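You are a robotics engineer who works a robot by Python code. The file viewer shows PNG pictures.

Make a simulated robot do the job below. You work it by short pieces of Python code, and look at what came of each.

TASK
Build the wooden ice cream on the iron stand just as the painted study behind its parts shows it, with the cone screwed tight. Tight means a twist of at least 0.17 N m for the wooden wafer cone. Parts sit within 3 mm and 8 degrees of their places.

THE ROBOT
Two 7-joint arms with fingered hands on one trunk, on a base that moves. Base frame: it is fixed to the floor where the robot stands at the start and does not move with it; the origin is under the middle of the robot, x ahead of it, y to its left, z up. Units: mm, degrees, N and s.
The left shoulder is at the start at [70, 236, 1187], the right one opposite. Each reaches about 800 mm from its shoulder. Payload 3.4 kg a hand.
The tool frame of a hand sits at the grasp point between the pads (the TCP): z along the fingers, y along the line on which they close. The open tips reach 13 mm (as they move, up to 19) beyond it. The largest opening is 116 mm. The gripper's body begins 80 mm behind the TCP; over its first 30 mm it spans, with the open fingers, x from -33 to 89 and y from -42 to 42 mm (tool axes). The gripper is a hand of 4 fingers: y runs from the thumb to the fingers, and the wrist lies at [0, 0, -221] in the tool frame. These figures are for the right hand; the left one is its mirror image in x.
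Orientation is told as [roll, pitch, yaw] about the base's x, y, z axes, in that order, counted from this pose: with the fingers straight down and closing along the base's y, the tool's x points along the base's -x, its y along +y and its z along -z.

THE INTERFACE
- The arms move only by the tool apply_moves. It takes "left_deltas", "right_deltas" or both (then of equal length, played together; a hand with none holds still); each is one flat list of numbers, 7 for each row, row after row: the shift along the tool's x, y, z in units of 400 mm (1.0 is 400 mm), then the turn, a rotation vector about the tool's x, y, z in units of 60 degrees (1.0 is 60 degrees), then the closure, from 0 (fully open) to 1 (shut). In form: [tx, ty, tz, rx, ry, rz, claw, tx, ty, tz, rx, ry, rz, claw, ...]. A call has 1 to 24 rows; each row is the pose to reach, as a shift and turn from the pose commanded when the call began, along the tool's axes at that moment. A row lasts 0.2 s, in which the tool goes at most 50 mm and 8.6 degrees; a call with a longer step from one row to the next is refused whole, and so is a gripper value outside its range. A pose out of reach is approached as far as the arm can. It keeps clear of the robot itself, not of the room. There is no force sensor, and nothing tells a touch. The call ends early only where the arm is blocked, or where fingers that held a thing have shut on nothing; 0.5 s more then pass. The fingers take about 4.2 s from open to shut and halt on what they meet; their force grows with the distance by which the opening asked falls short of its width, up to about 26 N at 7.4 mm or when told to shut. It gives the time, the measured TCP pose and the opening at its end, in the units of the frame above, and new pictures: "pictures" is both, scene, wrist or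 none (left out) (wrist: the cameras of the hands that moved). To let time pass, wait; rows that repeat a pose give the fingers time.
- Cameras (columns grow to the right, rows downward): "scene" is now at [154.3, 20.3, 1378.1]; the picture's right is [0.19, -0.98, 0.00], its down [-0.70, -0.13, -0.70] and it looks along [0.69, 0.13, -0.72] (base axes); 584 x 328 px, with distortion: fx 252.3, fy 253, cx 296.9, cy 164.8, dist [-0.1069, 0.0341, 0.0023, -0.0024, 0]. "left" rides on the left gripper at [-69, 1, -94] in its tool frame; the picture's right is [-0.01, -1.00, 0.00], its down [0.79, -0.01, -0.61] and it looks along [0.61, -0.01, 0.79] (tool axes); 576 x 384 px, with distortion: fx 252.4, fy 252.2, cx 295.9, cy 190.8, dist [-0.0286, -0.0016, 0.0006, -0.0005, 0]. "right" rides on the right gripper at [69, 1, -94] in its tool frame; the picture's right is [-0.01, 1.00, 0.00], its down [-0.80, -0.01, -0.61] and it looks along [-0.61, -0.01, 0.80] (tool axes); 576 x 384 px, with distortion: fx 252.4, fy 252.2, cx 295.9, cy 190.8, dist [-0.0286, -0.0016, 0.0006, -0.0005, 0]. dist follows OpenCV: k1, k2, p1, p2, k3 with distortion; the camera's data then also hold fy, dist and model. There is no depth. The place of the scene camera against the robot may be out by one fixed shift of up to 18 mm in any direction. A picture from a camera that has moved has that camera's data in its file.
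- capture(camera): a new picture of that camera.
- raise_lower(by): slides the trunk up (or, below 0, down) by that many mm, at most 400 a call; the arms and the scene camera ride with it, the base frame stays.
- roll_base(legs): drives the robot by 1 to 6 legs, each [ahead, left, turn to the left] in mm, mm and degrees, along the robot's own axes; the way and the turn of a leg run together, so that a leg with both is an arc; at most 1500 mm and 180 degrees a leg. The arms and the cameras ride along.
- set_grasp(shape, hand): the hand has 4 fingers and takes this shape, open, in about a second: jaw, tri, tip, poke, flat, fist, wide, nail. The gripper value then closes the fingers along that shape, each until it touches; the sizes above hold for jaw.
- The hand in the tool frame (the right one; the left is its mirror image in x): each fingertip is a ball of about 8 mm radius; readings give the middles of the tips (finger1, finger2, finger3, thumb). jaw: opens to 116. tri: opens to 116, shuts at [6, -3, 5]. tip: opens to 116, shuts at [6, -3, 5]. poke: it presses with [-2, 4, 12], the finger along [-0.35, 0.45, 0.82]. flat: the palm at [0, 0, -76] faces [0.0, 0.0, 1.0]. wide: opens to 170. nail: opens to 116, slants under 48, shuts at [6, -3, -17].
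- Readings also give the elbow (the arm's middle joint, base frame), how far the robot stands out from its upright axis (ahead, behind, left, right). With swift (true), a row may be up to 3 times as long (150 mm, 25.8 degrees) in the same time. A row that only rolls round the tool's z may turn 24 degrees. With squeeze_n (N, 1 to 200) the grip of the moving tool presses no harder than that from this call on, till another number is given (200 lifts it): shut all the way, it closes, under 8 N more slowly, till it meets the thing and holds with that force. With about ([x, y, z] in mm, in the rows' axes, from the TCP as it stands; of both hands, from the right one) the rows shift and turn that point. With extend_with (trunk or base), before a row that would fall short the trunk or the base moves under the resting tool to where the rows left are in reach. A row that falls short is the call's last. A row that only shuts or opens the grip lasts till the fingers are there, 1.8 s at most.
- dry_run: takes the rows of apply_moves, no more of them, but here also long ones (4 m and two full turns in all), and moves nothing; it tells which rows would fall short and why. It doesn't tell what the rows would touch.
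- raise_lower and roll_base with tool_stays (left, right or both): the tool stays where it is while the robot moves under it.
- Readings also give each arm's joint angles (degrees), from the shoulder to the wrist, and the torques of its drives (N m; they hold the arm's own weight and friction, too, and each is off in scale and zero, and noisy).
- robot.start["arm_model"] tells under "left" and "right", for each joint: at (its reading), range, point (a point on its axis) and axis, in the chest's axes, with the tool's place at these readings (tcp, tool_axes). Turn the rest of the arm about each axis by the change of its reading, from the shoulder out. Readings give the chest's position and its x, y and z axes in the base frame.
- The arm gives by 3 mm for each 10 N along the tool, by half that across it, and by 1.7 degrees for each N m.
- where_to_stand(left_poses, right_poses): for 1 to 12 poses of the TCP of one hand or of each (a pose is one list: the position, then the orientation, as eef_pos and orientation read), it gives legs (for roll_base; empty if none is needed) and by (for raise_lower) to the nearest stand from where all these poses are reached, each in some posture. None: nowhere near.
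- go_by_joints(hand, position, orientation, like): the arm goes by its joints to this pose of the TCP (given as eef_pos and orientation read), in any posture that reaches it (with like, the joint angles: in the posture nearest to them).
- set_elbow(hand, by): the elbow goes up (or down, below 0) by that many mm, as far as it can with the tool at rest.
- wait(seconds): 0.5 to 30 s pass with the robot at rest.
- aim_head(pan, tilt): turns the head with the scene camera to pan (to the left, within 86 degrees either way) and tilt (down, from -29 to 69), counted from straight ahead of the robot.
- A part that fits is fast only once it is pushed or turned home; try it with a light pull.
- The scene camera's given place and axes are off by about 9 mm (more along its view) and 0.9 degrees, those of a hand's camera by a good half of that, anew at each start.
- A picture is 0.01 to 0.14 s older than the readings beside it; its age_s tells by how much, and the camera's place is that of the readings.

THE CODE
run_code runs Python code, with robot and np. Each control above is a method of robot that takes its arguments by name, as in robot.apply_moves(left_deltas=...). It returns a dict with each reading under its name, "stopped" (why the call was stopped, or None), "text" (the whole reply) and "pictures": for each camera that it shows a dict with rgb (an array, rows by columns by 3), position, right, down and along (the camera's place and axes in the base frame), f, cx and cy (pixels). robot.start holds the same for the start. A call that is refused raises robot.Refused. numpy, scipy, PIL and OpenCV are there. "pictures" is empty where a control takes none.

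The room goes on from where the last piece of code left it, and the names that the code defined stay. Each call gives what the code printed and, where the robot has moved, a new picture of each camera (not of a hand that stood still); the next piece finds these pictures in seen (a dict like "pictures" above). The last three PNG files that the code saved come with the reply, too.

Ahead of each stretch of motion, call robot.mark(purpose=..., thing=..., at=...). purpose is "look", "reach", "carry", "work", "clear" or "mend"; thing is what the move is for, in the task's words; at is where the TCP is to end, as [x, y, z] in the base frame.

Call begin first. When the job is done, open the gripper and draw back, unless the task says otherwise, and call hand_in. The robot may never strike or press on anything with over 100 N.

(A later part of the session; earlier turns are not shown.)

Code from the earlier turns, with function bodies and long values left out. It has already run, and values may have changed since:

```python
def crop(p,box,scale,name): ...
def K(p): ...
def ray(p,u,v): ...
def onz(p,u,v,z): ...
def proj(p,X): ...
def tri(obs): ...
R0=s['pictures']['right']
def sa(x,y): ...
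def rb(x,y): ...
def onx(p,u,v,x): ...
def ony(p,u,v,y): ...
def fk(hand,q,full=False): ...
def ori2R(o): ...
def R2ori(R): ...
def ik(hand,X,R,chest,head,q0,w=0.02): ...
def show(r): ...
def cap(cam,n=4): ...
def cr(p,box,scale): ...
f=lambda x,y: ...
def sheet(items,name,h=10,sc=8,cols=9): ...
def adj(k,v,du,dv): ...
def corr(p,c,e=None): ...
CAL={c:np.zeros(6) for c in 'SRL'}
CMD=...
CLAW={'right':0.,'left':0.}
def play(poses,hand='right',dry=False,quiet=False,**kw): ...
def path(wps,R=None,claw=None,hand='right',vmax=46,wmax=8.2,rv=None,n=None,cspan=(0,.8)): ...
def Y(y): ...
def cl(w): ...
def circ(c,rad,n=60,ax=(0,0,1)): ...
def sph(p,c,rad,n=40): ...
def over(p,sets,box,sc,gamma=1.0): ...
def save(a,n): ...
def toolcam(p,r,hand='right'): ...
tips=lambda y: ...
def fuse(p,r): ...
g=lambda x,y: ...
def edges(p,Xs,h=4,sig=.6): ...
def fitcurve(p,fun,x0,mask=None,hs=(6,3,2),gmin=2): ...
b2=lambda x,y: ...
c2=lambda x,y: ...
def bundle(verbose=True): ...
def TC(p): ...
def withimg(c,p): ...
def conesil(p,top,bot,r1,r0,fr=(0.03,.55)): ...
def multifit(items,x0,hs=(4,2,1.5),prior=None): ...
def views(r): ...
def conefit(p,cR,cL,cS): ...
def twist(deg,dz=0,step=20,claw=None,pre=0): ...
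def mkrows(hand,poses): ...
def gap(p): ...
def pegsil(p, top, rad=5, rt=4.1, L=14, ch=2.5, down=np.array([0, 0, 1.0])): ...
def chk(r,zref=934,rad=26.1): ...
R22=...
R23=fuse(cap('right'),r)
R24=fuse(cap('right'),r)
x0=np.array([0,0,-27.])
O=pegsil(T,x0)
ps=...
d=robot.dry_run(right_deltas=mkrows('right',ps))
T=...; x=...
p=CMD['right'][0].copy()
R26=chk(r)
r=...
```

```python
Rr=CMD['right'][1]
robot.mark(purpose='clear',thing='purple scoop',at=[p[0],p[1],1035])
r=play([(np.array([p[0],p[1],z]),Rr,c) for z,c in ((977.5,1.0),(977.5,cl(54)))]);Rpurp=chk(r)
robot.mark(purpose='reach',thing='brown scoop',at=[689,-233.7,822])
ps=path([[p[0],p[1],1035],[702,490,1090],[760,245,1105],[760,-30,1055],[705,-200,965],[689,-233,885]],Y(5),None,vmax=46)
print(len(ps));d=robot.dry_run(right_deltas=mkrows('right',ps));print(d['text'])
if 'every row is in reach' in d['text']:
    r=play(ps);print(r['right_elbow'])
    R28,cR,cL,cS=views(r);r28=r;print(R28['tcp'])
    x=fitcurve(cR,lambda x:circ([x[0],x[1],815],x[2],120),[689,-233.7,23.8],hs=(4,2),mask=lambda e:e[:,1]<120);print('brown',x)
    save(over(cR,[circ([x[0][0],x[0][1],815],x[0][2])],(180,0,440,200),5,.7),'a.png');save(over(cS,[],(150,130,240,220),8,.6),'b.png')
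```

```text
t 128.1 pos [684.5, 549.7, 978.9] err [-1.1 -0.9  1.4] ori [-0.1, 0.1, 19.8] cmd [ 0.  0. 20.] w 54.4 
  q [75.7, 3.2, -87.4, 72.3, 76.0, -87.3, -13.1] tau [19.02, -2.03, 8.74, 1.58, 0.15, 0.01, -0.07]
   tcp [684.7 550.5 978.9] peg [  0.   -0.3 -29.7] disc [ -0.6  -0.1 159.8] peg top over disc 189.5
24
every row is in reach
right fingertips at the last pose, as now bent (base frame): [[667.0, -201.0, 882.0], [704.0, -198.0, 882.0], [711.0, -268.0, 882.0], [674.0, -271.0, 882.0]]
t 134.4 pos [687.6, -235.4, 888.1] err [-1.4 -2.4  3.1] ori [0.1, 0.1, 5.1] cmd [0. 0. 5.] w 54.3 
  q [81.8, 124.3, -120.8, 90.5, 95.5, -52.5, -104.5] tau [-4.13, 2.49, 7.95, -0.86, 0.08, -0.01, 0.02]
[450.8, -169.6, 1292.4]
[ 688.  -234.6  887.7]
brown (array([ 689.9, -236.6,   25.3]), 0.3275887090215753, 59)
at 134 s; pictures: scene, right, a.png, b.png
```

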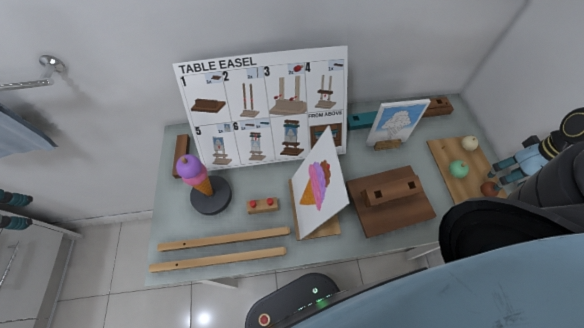

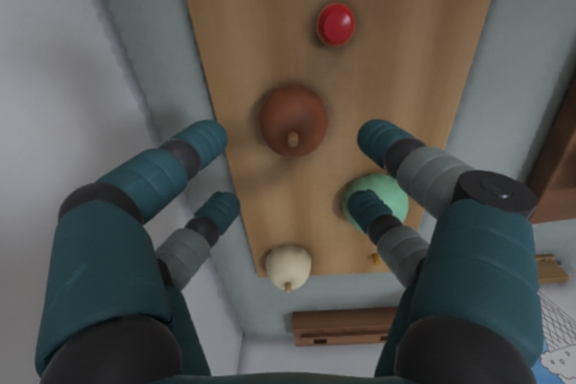

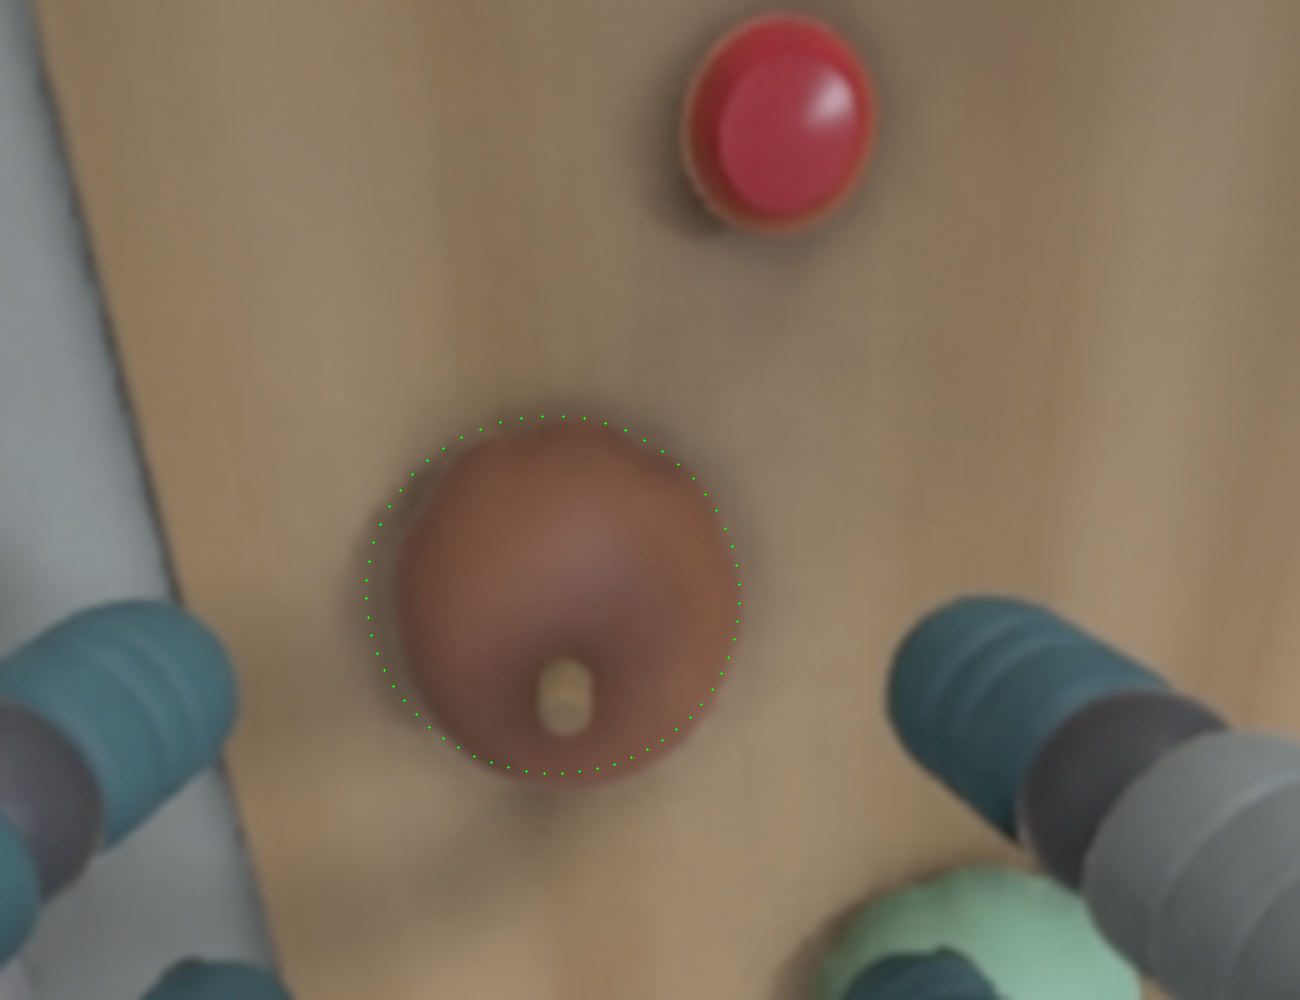

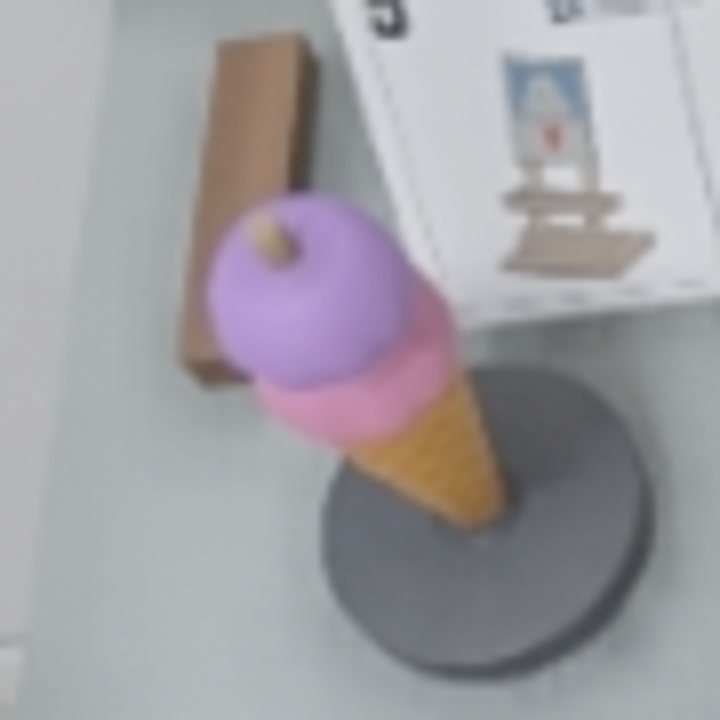

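```python
b=onz(cR,292.5,141.9,845.5);print(b,onz(cR,180+398/5-.5,590/5,816),onz(cR,180+738/5-.5,590/5,816),onz(cR,180+570/5-.5,420/5-.5,814))
ps=path([[689.2,b[1]+1.2,850],[689.2,b[1]+1.2,821.5]],None,cl(46),vmax=24)
ps.append((ps[-1][0],ps[-1][1],1.0))
r=play(ps,squeeze_n=12);print(r['right_fingertips'])
R29=fuse(cap('right'),r);T=TC(R29);print(R29['tcp'])
x0=np.array([0,0,-23.]);OB=pegsil(T,x0,3,2.3,10,1.5);x=fitcurve(T,lambda x:x+OB,x0,hs=(4,2,1),gmin=1);print(x)
save(over(T,[x[0]+OB,circ([0,0,8],23.3)],(180,70,420,260),5,.7),'a.png')
```

```text
[ 689.7 -234.8  845.5] [ 688.6 -257.5  816. ] [ 685.2 -212.1  816. ] [ 665.3 -236.1  814. ]
t 137.1 pos [688.5, -235.4, 823.0] err [-0.7 -1.8  1.5] ori [0.1, 0.1, 5.1] cmd [0. 0. 5.] w 28.8 
  q [90.0, 115.3, -138.7, 80.6, 100.6, -42.2, -106.9] tau [-2.61, -0.18, 6.21, -1.69, 0.13, 0.03, -0.04]
[[19.1, 20.6, 4.0], [-17.9, 21.4, 4.1], [-18.8, -20.8, 4.0], [18.9, -21.5, 4.1]]
[ 688.8 -235.2  822. ]
(array([-13.9,   0.5,  -9. ]), 0.15512151895239384, 48)
at 137 s; pictures: scene, right, a.png
```

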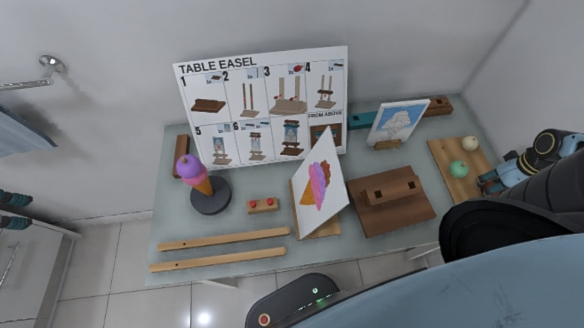

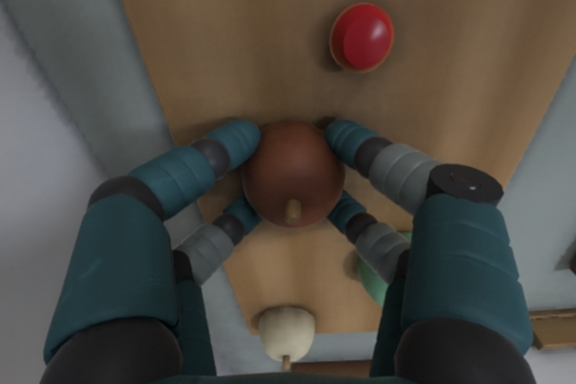

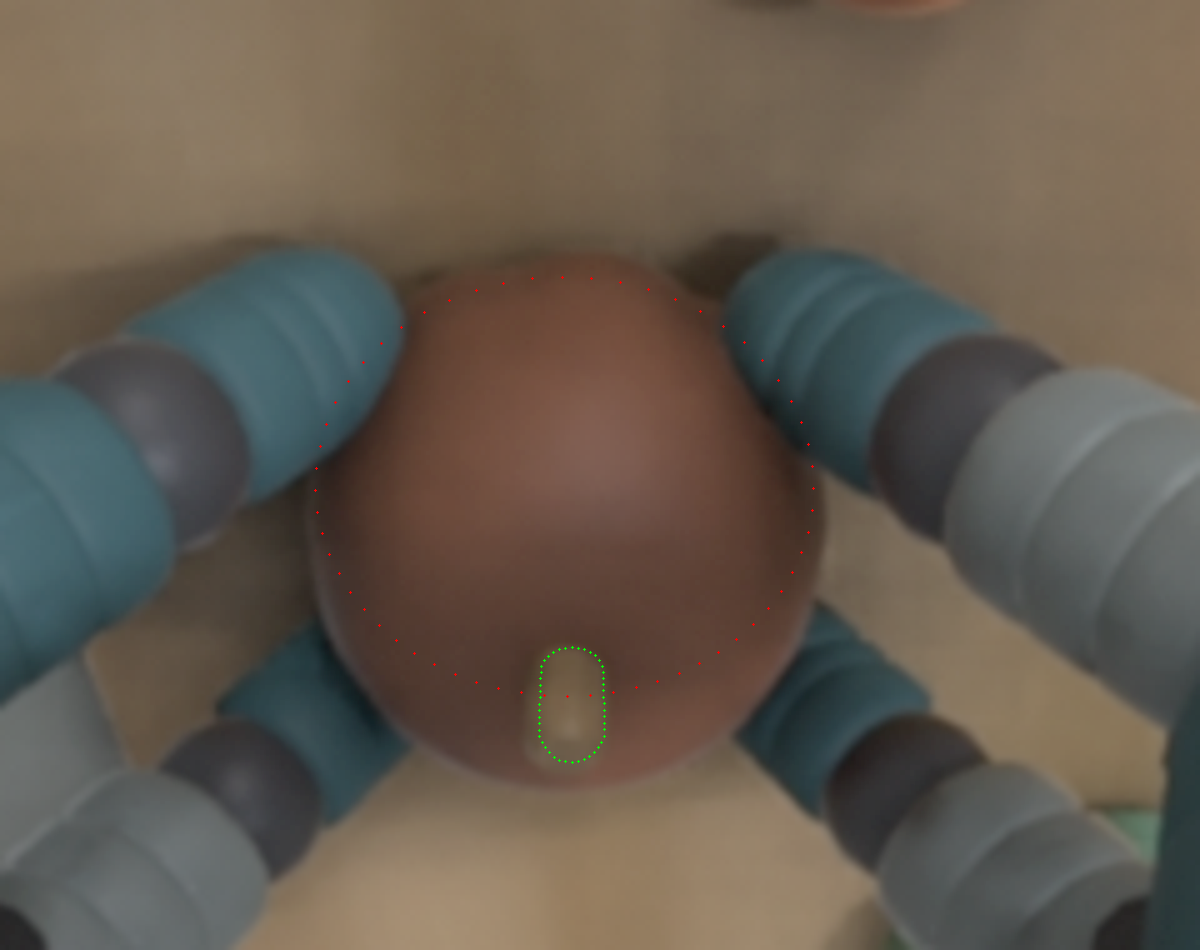

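```python
robot.mark(purpose='carry',thing='brown scoop',at=[685.6,550.6,1009])
p=CMD['right'][0]
ps=path([p+[0,0,60],[745,-160,1000],[760,245,1115],[698,500,1108],[685.6,550.6,1045]],Y(20),None,vmax=48)
def chkb(r):
    q=fuse(cap('right',4),r);T=TC(q);x0=np.array([0,0,-23.])
    x=fitcurve(T,lambda x:np.r_[0,x]+OB,x0[1:],hs=(2,1),gmin=1)[0]
    d=fitcurve(T,lambda x:circ(x,55.8,120),[-.5,0,q['tcp'][2]-818.5],hs=(4,1.5),mask=lambda e:e[:,1]<75)[0]
    print('   tcp',q['tcp'],'peg',x,'disc',d,'peg top over disc',round(d[2]-x[1],1))
    q['peg']=np.r_[0,x];q['disc']=d
    return q
print(len(ps));d=robot.dry_run(right_deltas=mkrows('right',ps));print(d['text'])
if 'every row is in reach' in d['text']:
    r=play(ps);print(r['right_fingertips'])
    R30=chkb(r);T=TC(R30);h=R30['tcp'][2]
    x=fitcurve(T,lambda x:circ([x[0],x[1],h-971],27,120),[0,0],hs=(3,2),mask=lambda e:e[:,1]<118);print('purple',x)
    save(over(T,[circ([x[0][0],x[0][1],h-971],27),R30['peg']+OB,circ(R30['disc'],55.8),circ([0,0,8],23.3)],(190,5,400,255),4.5,.7),'a.png')
```

```text
23
every row is in reach
right fingertips at the last pose, as now bent (base frame): [[660.0, 562.0, 1042.0], [695.0, 576.0, 1042.0], [710.0, 536.0, 1042.0], [674.0, 523.0, 1042.0]]
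t 143.0 pos [685.6, 551.5, 1045.3] err [0.  0.9 0.3] ori [-0.1, -0.3, 19.9] cmd [ 0.  0. 20.] w 28.7 
  q [82.3, 3.8, -83.8, 75.2, 80.7, -93.4, -11.7] tau [18.28, -0.42, 9.23, 1.75, 0.2, -0.02, -0.09]
[[19.2, 22.3, 4.9], [-17.9, 21.4, 4.1], [-18.8, -20.8, 4.0], [18.9, -21.5, 4.1]]
   tcp [ 685.7  550.7 1045.6] peg [  0.8 -22.5] disc [  2.7  -0.6 228.3] peg top over disc 250.8
purple (array([ 2.7, -0.8]), 0.5434848499939621, 63)
at 143 s; pictures: scene, right, a.png
```

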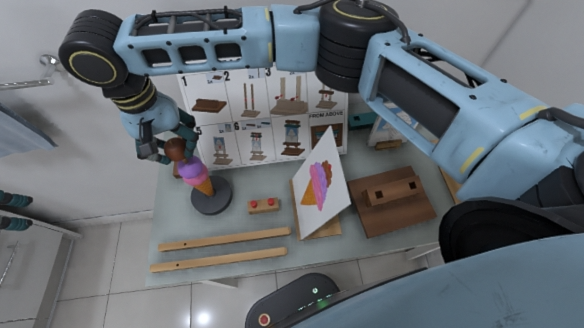

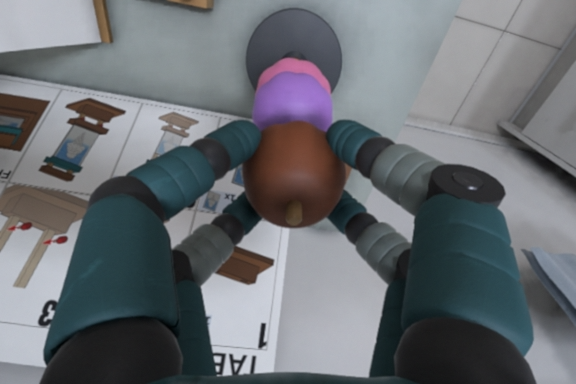

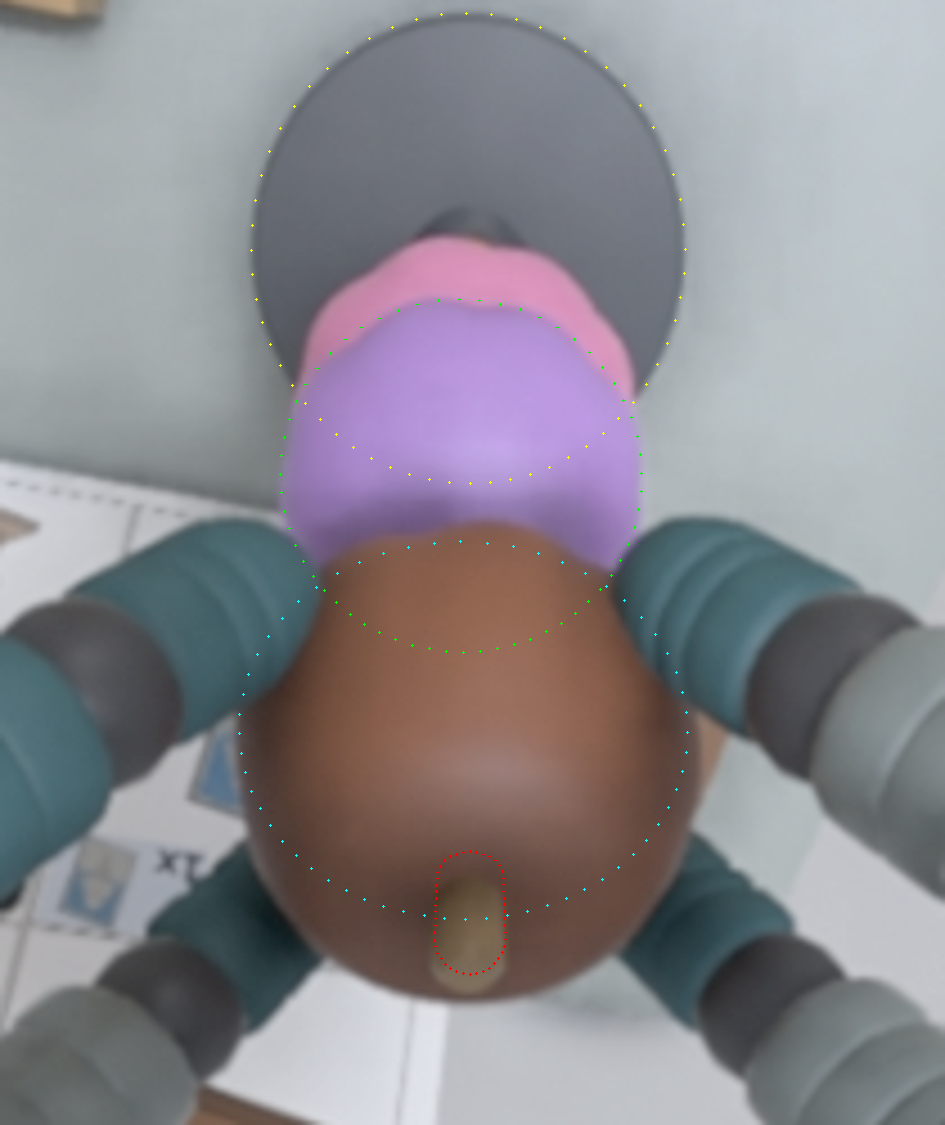

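```python
OB=pegsil(T,np.array([0,0,-25.2]),3.05,2.3,10,1.5)
def chkb(r):
    q=fuse(cap('right',4),r);T=TC(q);x0=np.array([0,.6,-25.2]);h=q['tcp'][2]
    x=fitcurve(T,lambda x:np.r_[0,x]+OB,x0[1:],hs=(2,1),gmin=1)[0]
    d=fitcurve(T,lambda x:circ(x,55.8,120),[-.5,0,h-818.5],hs=(4,1.5),mask=lambda e:e[:,1]<75)[0]
    u=fitcurve(T,lambda x:circ([x[0],x[1],h-971],27,120),[0,0],hs=(3,2),mask=lambda e:e[:,1]<118)[0]
    print('   tcp',q['tcp'],'peg',x,'disc',d,'purple',u,'peg top over disc',round(d[2]-x[1],1))
    q['peg']=np.r_[0,x];q['disc']=d;q['under']=u
    return q
p=CMD['right'][0]+[-.8,-1.0,0]
r=play(path([[p[0],p[1],1027]],vmax=7));R31=chkb(r)
off=(R31['disc'][:2]+R31['under'])/2-[0,.6];print('off',off)
if np.linalg.norm(off)<1.6:
    p=p+R31['R']@np.r_[off*.7,0]
    r=play(path([[p[0],p[1],1023],[p[0],p[1],1015]],vmax=4.5));R32=chkb(r)
    if R32['tcp'][2]-1015<2.5:
        robot.mark(purpose='work',thing='brown scoop',at=[p[0],p[1],1003])
        r=play(path([[p[0],p[1],1003]],vmax=3.5));R33=chkb(r)
print(r['right_fingertips'])
```

```text
t 144.5 pos [684.3, 548.3, 1027.6] err [-0.5 -1.3  0.6] ori [-0.1, -0.2, 19.9] cmd [ 0.  0. 20.] w 28.7 
  q [80.5, 4.3, -84.9, 75.9, 79.3, -91.8, -11.4] tau [17.87, -0.15, 8.89, 1.72, 0.21, 0.09, -0.07]
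   tcp [ 684.4  548.1 1027.3] peg [  0.6 -26. ] disc [  0.3   1.4 209.9] purple [0.5 1.4] peg top over disc 235.9
off [0.4 0.8]
t 145.7 pos [683.7, 549.2, 1015.7] err [-0.7 -0.8  0.7] ori [-0.1, -0.2, 19.9] cmd [ 0.  0. 20.] w 28.8 
  q [79.4, 4.0, -85.6, 75.4, 78.5, -90.8, -11.5] tau [17.7, -1.6, 8.41, 1.64, 0.19, 0.16, 0.03]
   tcp [ 683.8  549.2 1015.5] peg [  0.4 -26.1] disc [ -0.6   0.5 198.8] purple [0.3 0.1] peg top over disc 225.0
t 147.1 pos [684.2, 548.5, 1008.1] err [-0.2 -1.5  5.1] ori [0.0, -0.3, 19.9] cmd [ 0.  0. 20.] w 29.6 
  q [78.6, 4.0, -86.0, 74.9, 77.8, -90.0, -11.8] tau [11.52, -0.05, 4.56, 1.11, 0.19, 0.08, -0.1]
   tcp [ 683.4  548.2 1008.4] peg [  0.4 -26.7] disc [ -0.6   0.7 191.8] purple [ 0.6 -0.2] peg top over disc 218.5
[[19.4, 20.9, 4.7], [-17.9, 21.4, 4.1], [-18.8, -20.8, 4.0], [18.9, -21.5, 4.1]]
at 147 s; pictures: scene, right
```

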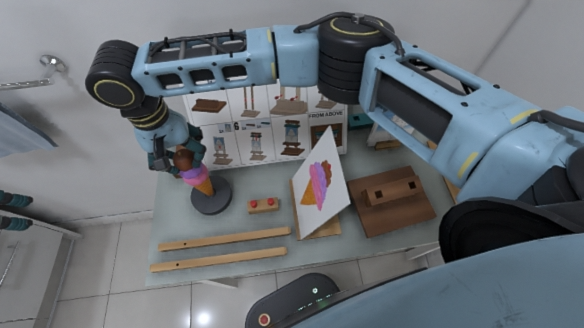

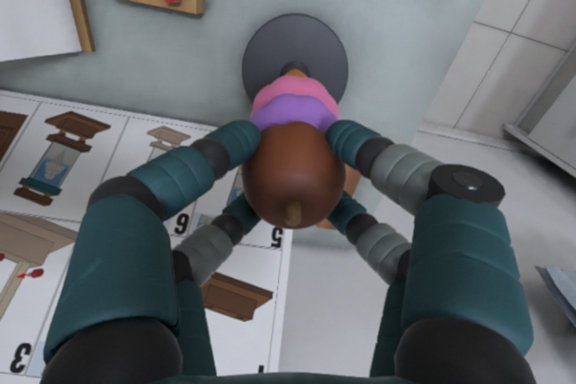

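```python
cs={k:corr(q,CAL['R']) for k,q in dict(R22=R22,R23=R23,R24=R24,R28=R28,R29=R29).items()}
ob=[(cs['R22'],100+373/4-.5,172/4-.5),(cs['R23'],50+385/3-.5,78/3-.5),(cs['R28'],180+787/5-.5,135/5-.5),(cs['R29'],368,41),(cs['R24'],141,33)]
X,e=tri(ob);print(X,e)
ims=[];tops=[]
for k,c in cs.items():
    x=fitcurve(c,lambda x:circ([x[0],x[1],X[2]],x[2]),[X[0],X[1],7.3],hs=(2,1),gmin=.7)[0];print(k,x)
    u,v=proj(c,X-[0,0,8])[0].astype(int);tops.append((c,*proj(c,[x[0],x[1],X[2]])[0]))
    ims.append(over(c,[circ([x[0],x[1],X[2]],x[2],30),circ([x[0],x[1],(X[2]+808)/2],11,40),circ([x[0],x[1],808],7,20)],(u-45,0,u+45,90),4,.7))
print(tri(tops))
save(np.hstack(ims),'a.png')
crop(R0,(205,135,237,167),20,'b.png')
```

```text
[ 632.4 -215.6  824. ] [0.28212913844627546, 1.1040334161256393, 0.07825181599604994, 0.4395851309813362, 0.5708655142329969]
R22 [ 632.7 -215.3    7.1]
R23 [ 632.8 -216.5    7.1]
R24 [ 632.3 -215.6    7. ]
R28 [ 632.3 -215.6    7. ]
R29 [ 632.2 -215.4    7.7]
(array([ 632.4, -215.6,  824.5]), [0.500098951432484, 0.7546713434724092, 0.28520824295774405, 0.2160928546654506, 0.2731127306301646])
at 147 s; pictures: a.png, b.png
```

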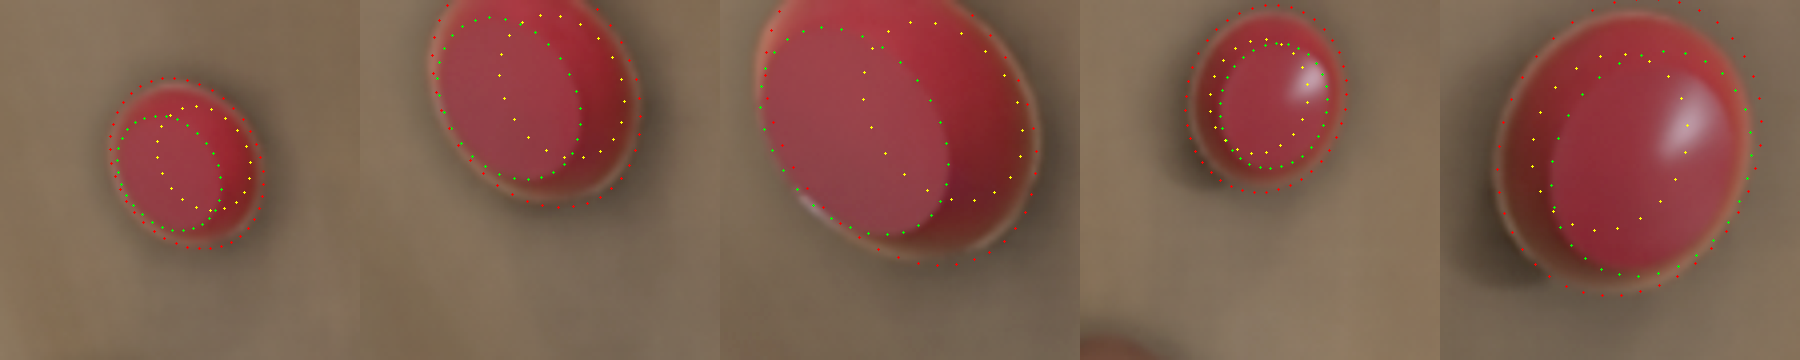

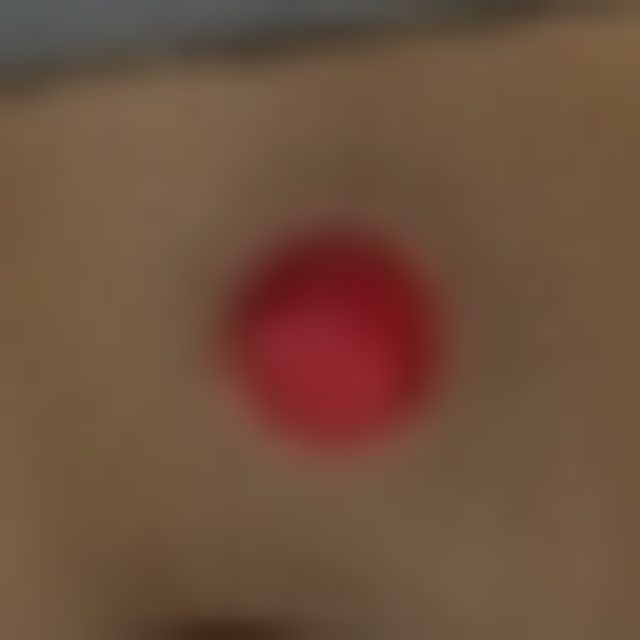

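```python
p=CMD['right'][0].copy();Rr=CMD['right'][1]
robot.mark(purpose='clear',thing='brown scoop',at=[p[0],p[1],1075])
CLAW['right']=cl(48)
ps=[(np.array([p[0],p[1],z]),Rr,c) for z,c in ((1007,1.0),(1007,cl(48)),(1018,cl(48)),(1040,cl(48)),(1063,cl(48)),(1075,cl(48)))]
r=play(ps)
robot.mark(purpose='reach',thing='cherry',at=[638,-212,821])
r=robot.set_grasp(shape='tri',hand='right');print(r['right_fingertips'],r['right_grip_width'],r['right_eef_pos']);CLAW['right']=0.
R34,cR,cL,cS=views(r);r34=r
crop(R34,(0,0,576,384),2.5,'a.png')
ps=path([[705,470,1100],[760,245,1105],[755,-30,1055],[670,-185,965],[638,-212,875]],Y(5),cl(40),vmax=46)
print(len(ps));d=robot.dry_run(right_deltas=mkrows('right',ps));print(d['text'])
```

```text
t 149.6 pos [683.0, 547.8, 1076.5] err [-1.4 -2.2  1.5] ori [-0.1, -0.2, 19.9] cmd [ 0.  0. 20.] w 49.5 
  q [84.0, 3.9, -80.5, 76.4, 81.7, -97.3, -10.9] tau [19.02, -0.92, 9.22, 0.74, 0.27, -0.02, -0.05]
[[18.7, 64.8, 5.3], [-19.7, 64.9, 5.6], [-18.7, -64.4, 4.9], [18.2, -64.8, 5.9]] 114.1 [683.0, 547.9, 1076.6]
22
every row is in reach
right fingertips at the last pose, as now bent (base frame): [[613.0, -150.0, 871.0], [651.0, -147.0, 871.0], [662.0, -277.0, 871.0], [625.0, -280.0, 871.0]]
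at 150 s; pictures: scene, right, a.png
```

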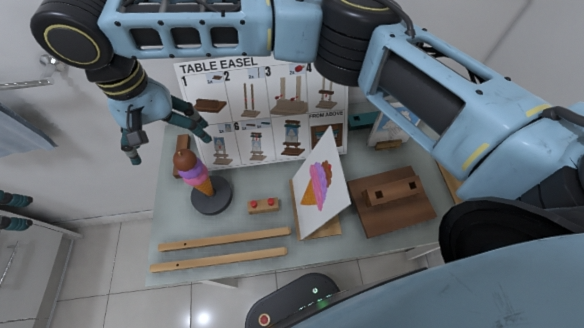

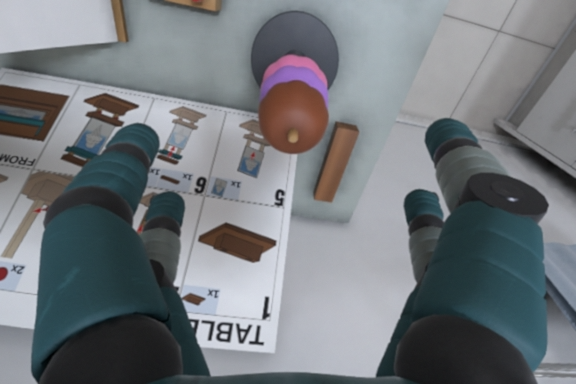

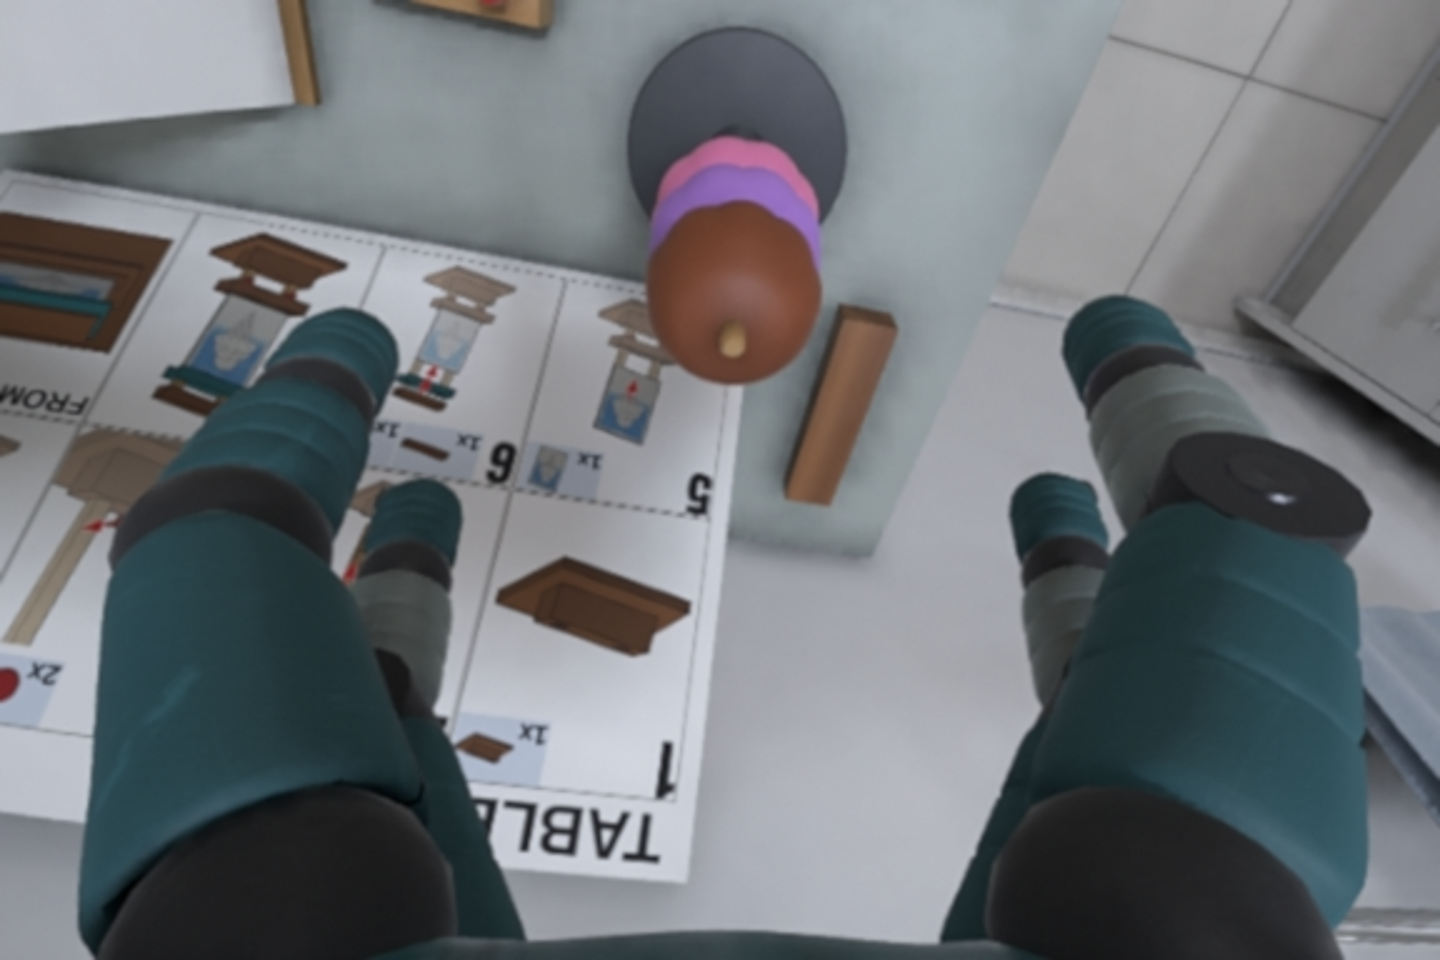

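```python
r=play(ps);print(r['right_fingertips'],r['right_elbow'])
R35,cR,cL,cS=views(r);r35=r;print(R35['tcp'])
x=fitcurve(cR,lambda x:circ([x[0],x[1],824.3],x[2]),[632.4,-215.6,7.1],hs=(2,1),gmin=.7);print(x)
x2=fitcurve(cR,lambda x:sph(cR,[x[0],x[1],816.3],x[2]),[632.4,-215.6,10.3],hs=(3,1.5));print(x2)
save(over(cR,[circ([x[0][0],x[0][1],824.3],7.1,30),sph(cR,[x2[0][0],x2[0][1],816.3],x2[0][2])],(130,60,450,280),4,.7),'a.png')
```

```text
t 156.3 pos [638.9, -213.5, 876.2] err [ 0.9 -1.5  1.2] ori [0.2, -0.1, 5.2] cmd [0. 0. 5.] w 39.4 
  q [81.2, 132.7, -123.9, 100.7, 88.9, -49.2, -101.1] tau [-6.52, 1.75, 7.51, -0.32, 0.09, 0.01, 0.03]
[[18.9, 27.7, 4.6], [-19.5, 27.1, 3.8], [-19.2, -28.2, 4.1], [18.4, -28.5, 4.6]] [411.0, -162.9, 1294.7]
[ 638.4 -213.7  875.7]
(array([ 632.9, -216. ,    7. ]), 0.2246541897591228, 60)
(array([ 632.3, -215.8,    9.9]), 0.2733204775005708, 40)
at 156 s; pictures: scene, right, a.png
```

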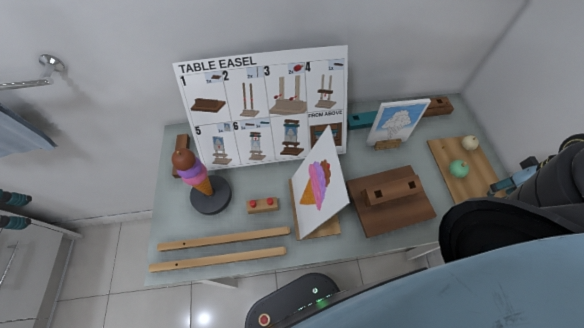

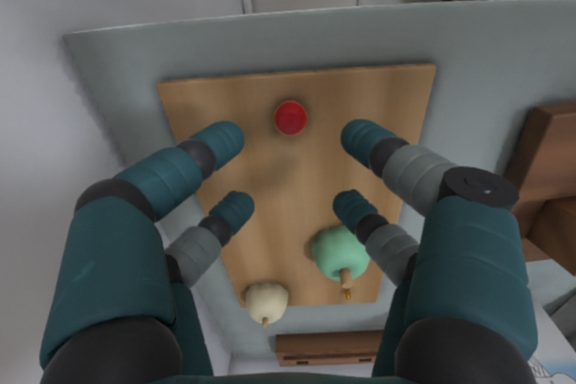

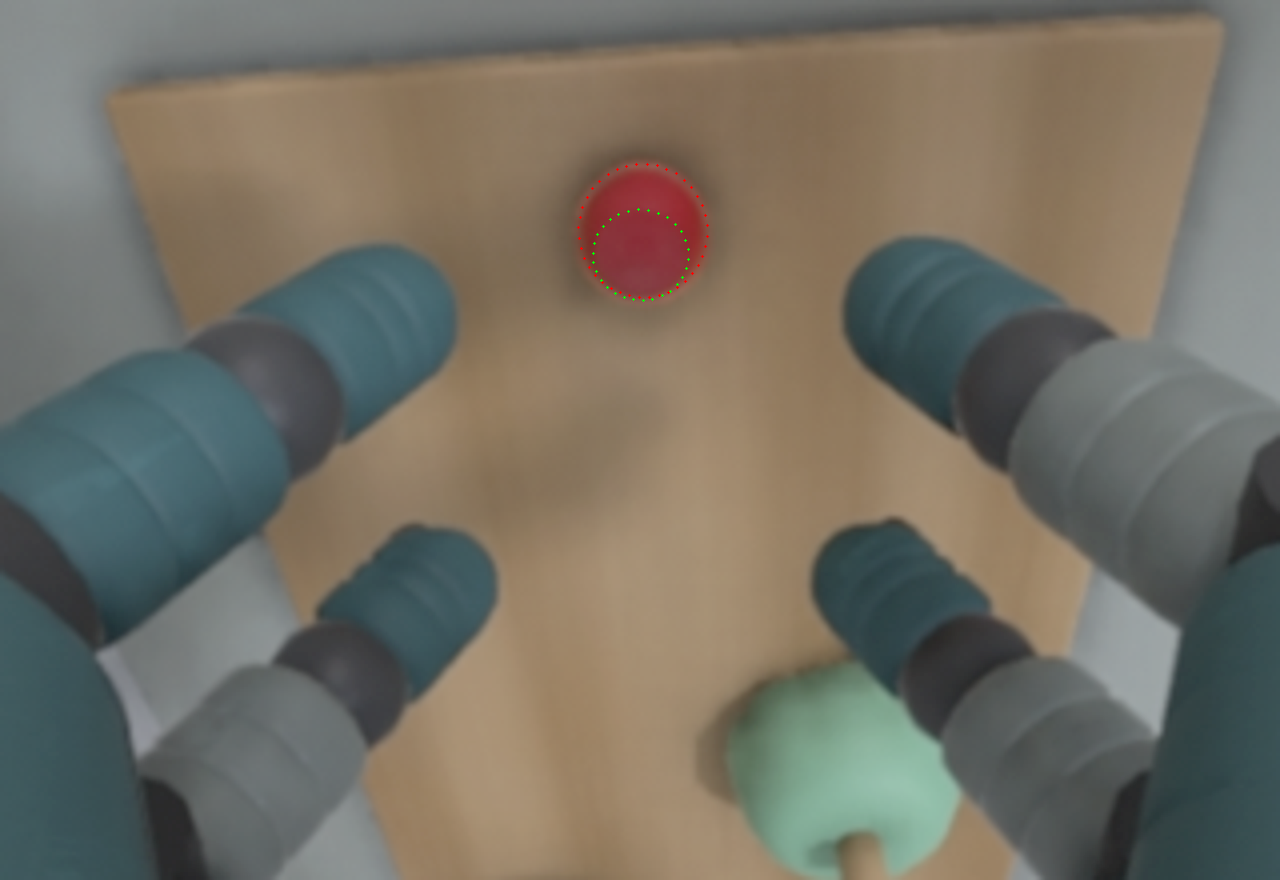

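```python
robot.mark(purpose='reach',thing='cherry',at=[651.6,-212.6,820.4])
r=play(path([[650.5,-212.6,845],[651.6,-212.6,820.4]],None,cl(31),vmax=16));print(r['right_fingertips'])
def cherry(r,x0=(19,0,5),name='a.png'):
    q=fuse(cap('right',4),r);T=TC(q);x0=np.array(x0,float)
    b=fitcurve(T,lambda x:sph(T,x,10.1,60),x0,hs=(5,2,1.5))
    b2=fitcurve(T,lambda x:sph(T,[x[0],x[1],x0[2]],x[2],60),[b[0][0],b[0][1],10.1],hs=(4,2,1.5))
    t=fitcurve(T,lambda x:circ([x[0],x[1],x0[2]-8],x[2]),[b2[0][0],b2[0][1],7.05],hs=(2.5,1.2),gmin=.6)
    print('tcp',q['tcp'],'ball',b,b2,'top',t)
    save(over(T,[sph(T,b[0],10.1,60),circ([t[0][0],t[0][1],x0[2]-8],t[0][2],40)]+[sph(T,c,8) for c in np.array(r['right_fingertips'])[[0,3]]],(200,60,390,220),6,.7),name)
    return q
R36=cherry(r,(19,0,r['right_eef_pos'][2]-816.3))
```

```text
t 158.0 pos [650.6, -213.0, 820.9] err [-1.  -0.4  0.5] ori [0.2, -0.1, 5.2] cmd [0. 0. 5.] w 32.1 
  q [90.3, 124.4, -137.3, 90.6, 89.4, -42.9, -101.1] tau [-4.18, -0.36, 6.55, -0.96, 0.07, 0.09, 0.0]
[[19.4, 22.5, 4.0], [-18.7, 23.7, 5.2], [-18.9, -22.6, 4.1], [18.1, -23.7, 4.6]]
tcp [ 650.7 -214.3  821.6] ball (array([20.8,  0.4,  1.2]), 0.24910247268029262, 60) (array([19.1,  0.3, 10.5]), 0.27274773338821545, 60) top (array([18.8,  0.3,  7.2]), 0.27071405773093166, 60)
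at 158 s; pictures: scene, right, a.png
```

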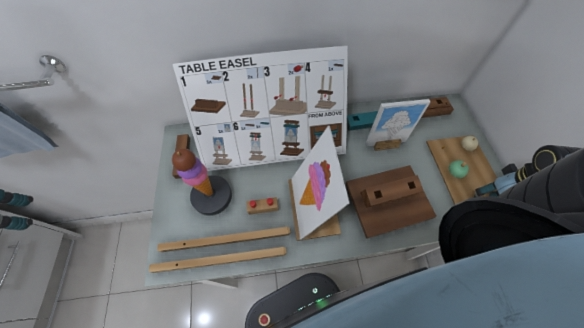

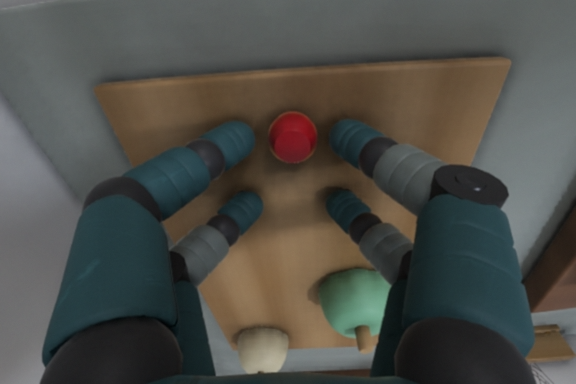

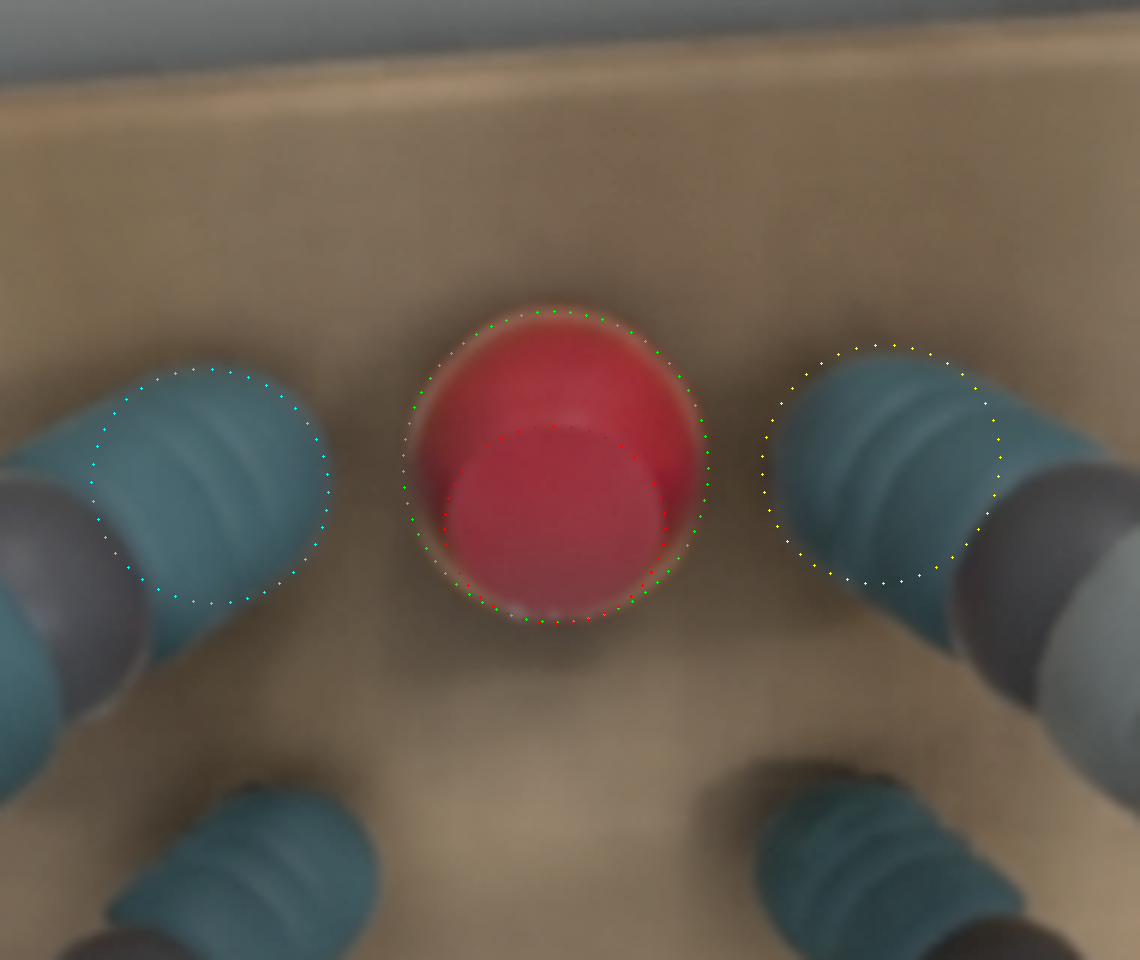

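```python
r=play([(CMD['right'][0],CMD['right'][1],1.0)],squeeze_n=7);print(r['right_fingertips'])
R37=cherry(r,(19,0,4.7))
```

```text
t 160.0 pos [650.4, -212.9, 820.9] err [-1.2 -0.3  0.5] ori [0.2, -0.1, 5.2] cmd [0. 0. 5.] w 10.5 
  q [90.3, 124.4, -137.4, 90.6, 89.3, -42.9, -101.1] tau [-4.47, 0.31, 6.63, -0.83, 0.14, 0.0, -0.04]
[[18.7, 17.4, 3.8], [-19.5, 4.6, 3.5], [-18.9, -6.8, 3.8], [18.1, -13.9, 3.6]]
tcp [ 650.5 -214.2  821.6] ball (array([21.2,  1.6,  0.2]), 0.3229499978865068, 60) (array([19.3,  1.5, 10.4]), 0.29573022446199415, 60) top (array([18.6,  1.9,  7.3]), 0.23107536207045387, 60)
at 160 s; pictures: scene, right, a.png
```

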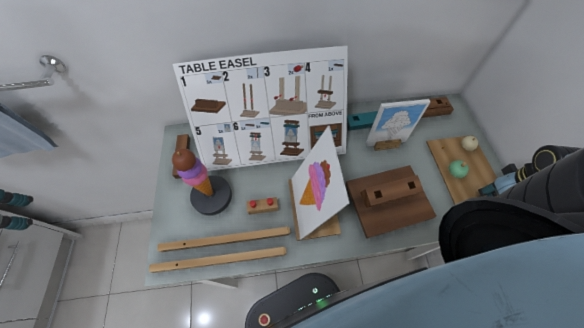

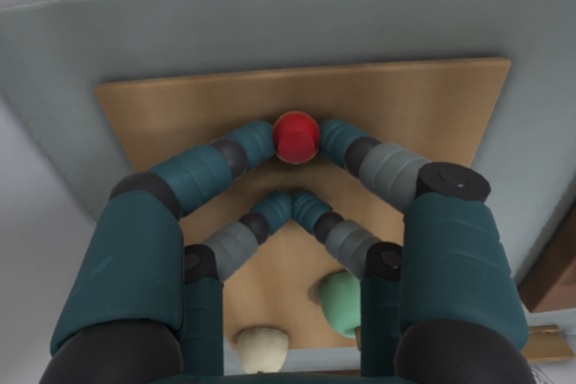

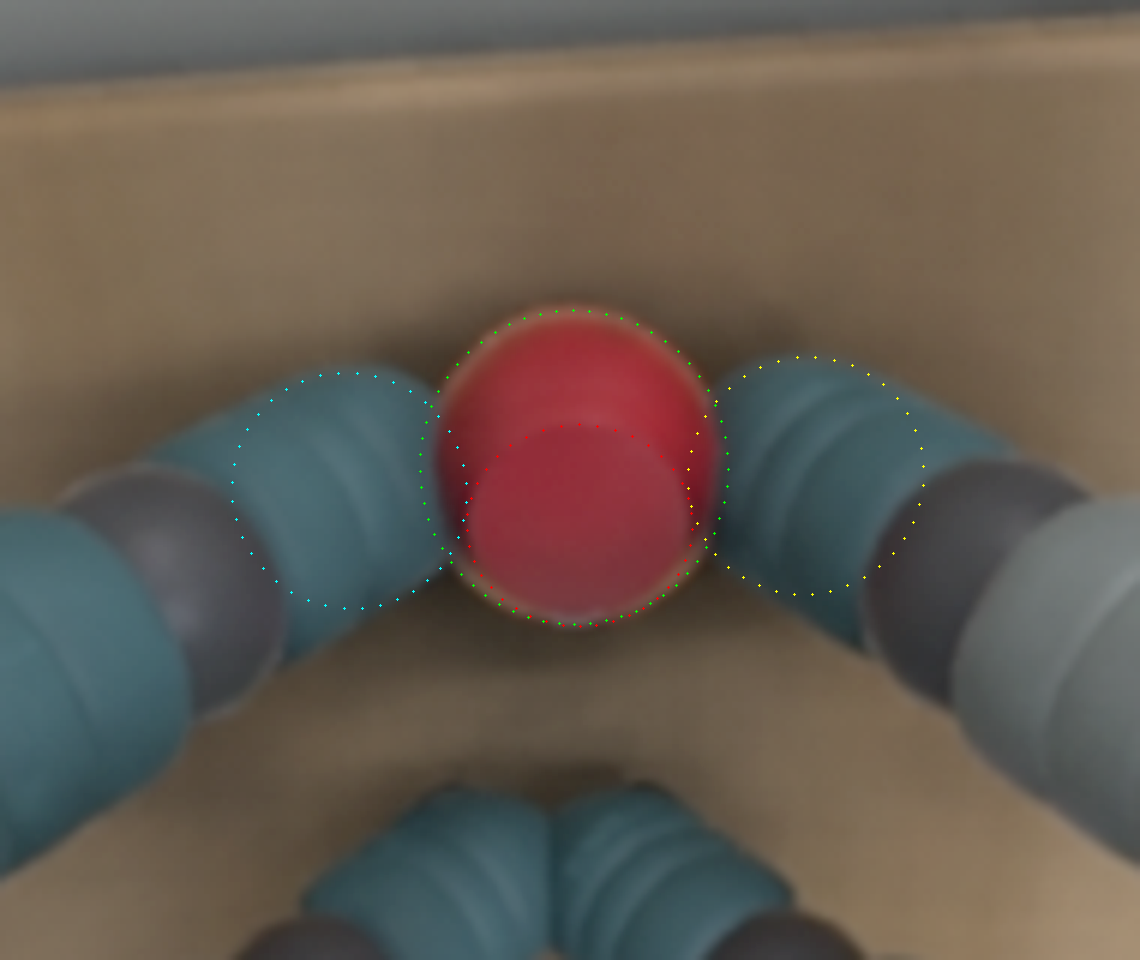

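```python
robot.mark(purpose='carry',thing='cherry',at=[703,555.4,1037])
p=CMD['right'][0].copy();Rr=CMD['right'][1]
r=play([(p+[0,0,z],Rr,1.0) for z in (6,15,26)]);print(r['right_fingertips'])
R38=cherry(r,(19,1.5,4.7),'b.png')
ft=np.array(r['right_fingertips'])
if ft[0,1]-ft[3,1]>28:
    ps=path([[665,-200,920],[740,-130,1010],[765,245,1115],[716,490,1118],[703,555.4,1080]],Y(20),None,vmax=44)
    print(len(ps));d=robot.dry_run(right_deltas=mkrows('right',ps));print(d['text'])
    if 'every row is in reach' in d['text']:
        r=play(ps);print(r['right_fingertips'])
        R39=cherry(r,(19,1.5,4.7))
```

```text
t 161.2 pos [651.2, -215.2, 847.8] err [-0.4 -2.6  1.4] ori [0.2, -0.1, 5.2] cmd [0. 0. 5.] w 10.8 
  q [85.9, 127.3, -130.6, 94.8, 89.1, -46.1, -100.8] tau [-5.66, 1.39, 7.43, -0.36, 0.27, -0.07, -0.05]
[[18.7, 17.4, 3.8], [-19.5, 4.6, 3.5], [-18.6, -6.7, 2.7], [18.1, -13.9, 3.6]]
tcp [ 651.3 -215.   847.5] ball (array([18.5,  1.7,  5.5]), 0.3038673068518972, 60) (array([18.9,  1.7, 10. ]), 0.2727513662268993, 60) top (array([18.9,  1.8,  7.1]), 0.27293812097834186, 60)
24
every row is in reach
right fingertips at the last pose, as now bent (base frame): [[678.0, 564.0, 1077.0], [718.0, 565.0, 1078.0], [722.0, 554.0, 1078.0], [690.0, 535.0, 1077.0]]
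t 167.3 pos [701.6, 555.8, 1080.6] err [-1.4  0.4  0.6] ori [-0.1, -0.1, 19.9] cmd [ 0.  0. 20.] w 10.8 
  q [86.5, 2.8, -82.0, 71.0, 83.9, -96.1, -14.8] tau [18.7, 0.24, 8.79, 0.94, 0.24, 0.0, -0.06]
[[18.7, 17.4, 3.8], [-19.5, 4.6, 3.5], [-18.6, -6.7, 2.7], [18.3, -12.7, 4.0]]
tcp [ 701.5  555.2 1081.5] ball (array([20.5,  1.4,  2.2]), 0.46616855134111435, 60) (array([19.3,  1.5, 10.4]), 0.4720729814947757, 60) top (array([19. ,  1.8,  7.2]), 0.24490546981218797, 60)
at 167 s; pictures: scene, right, b.png, a.png
```

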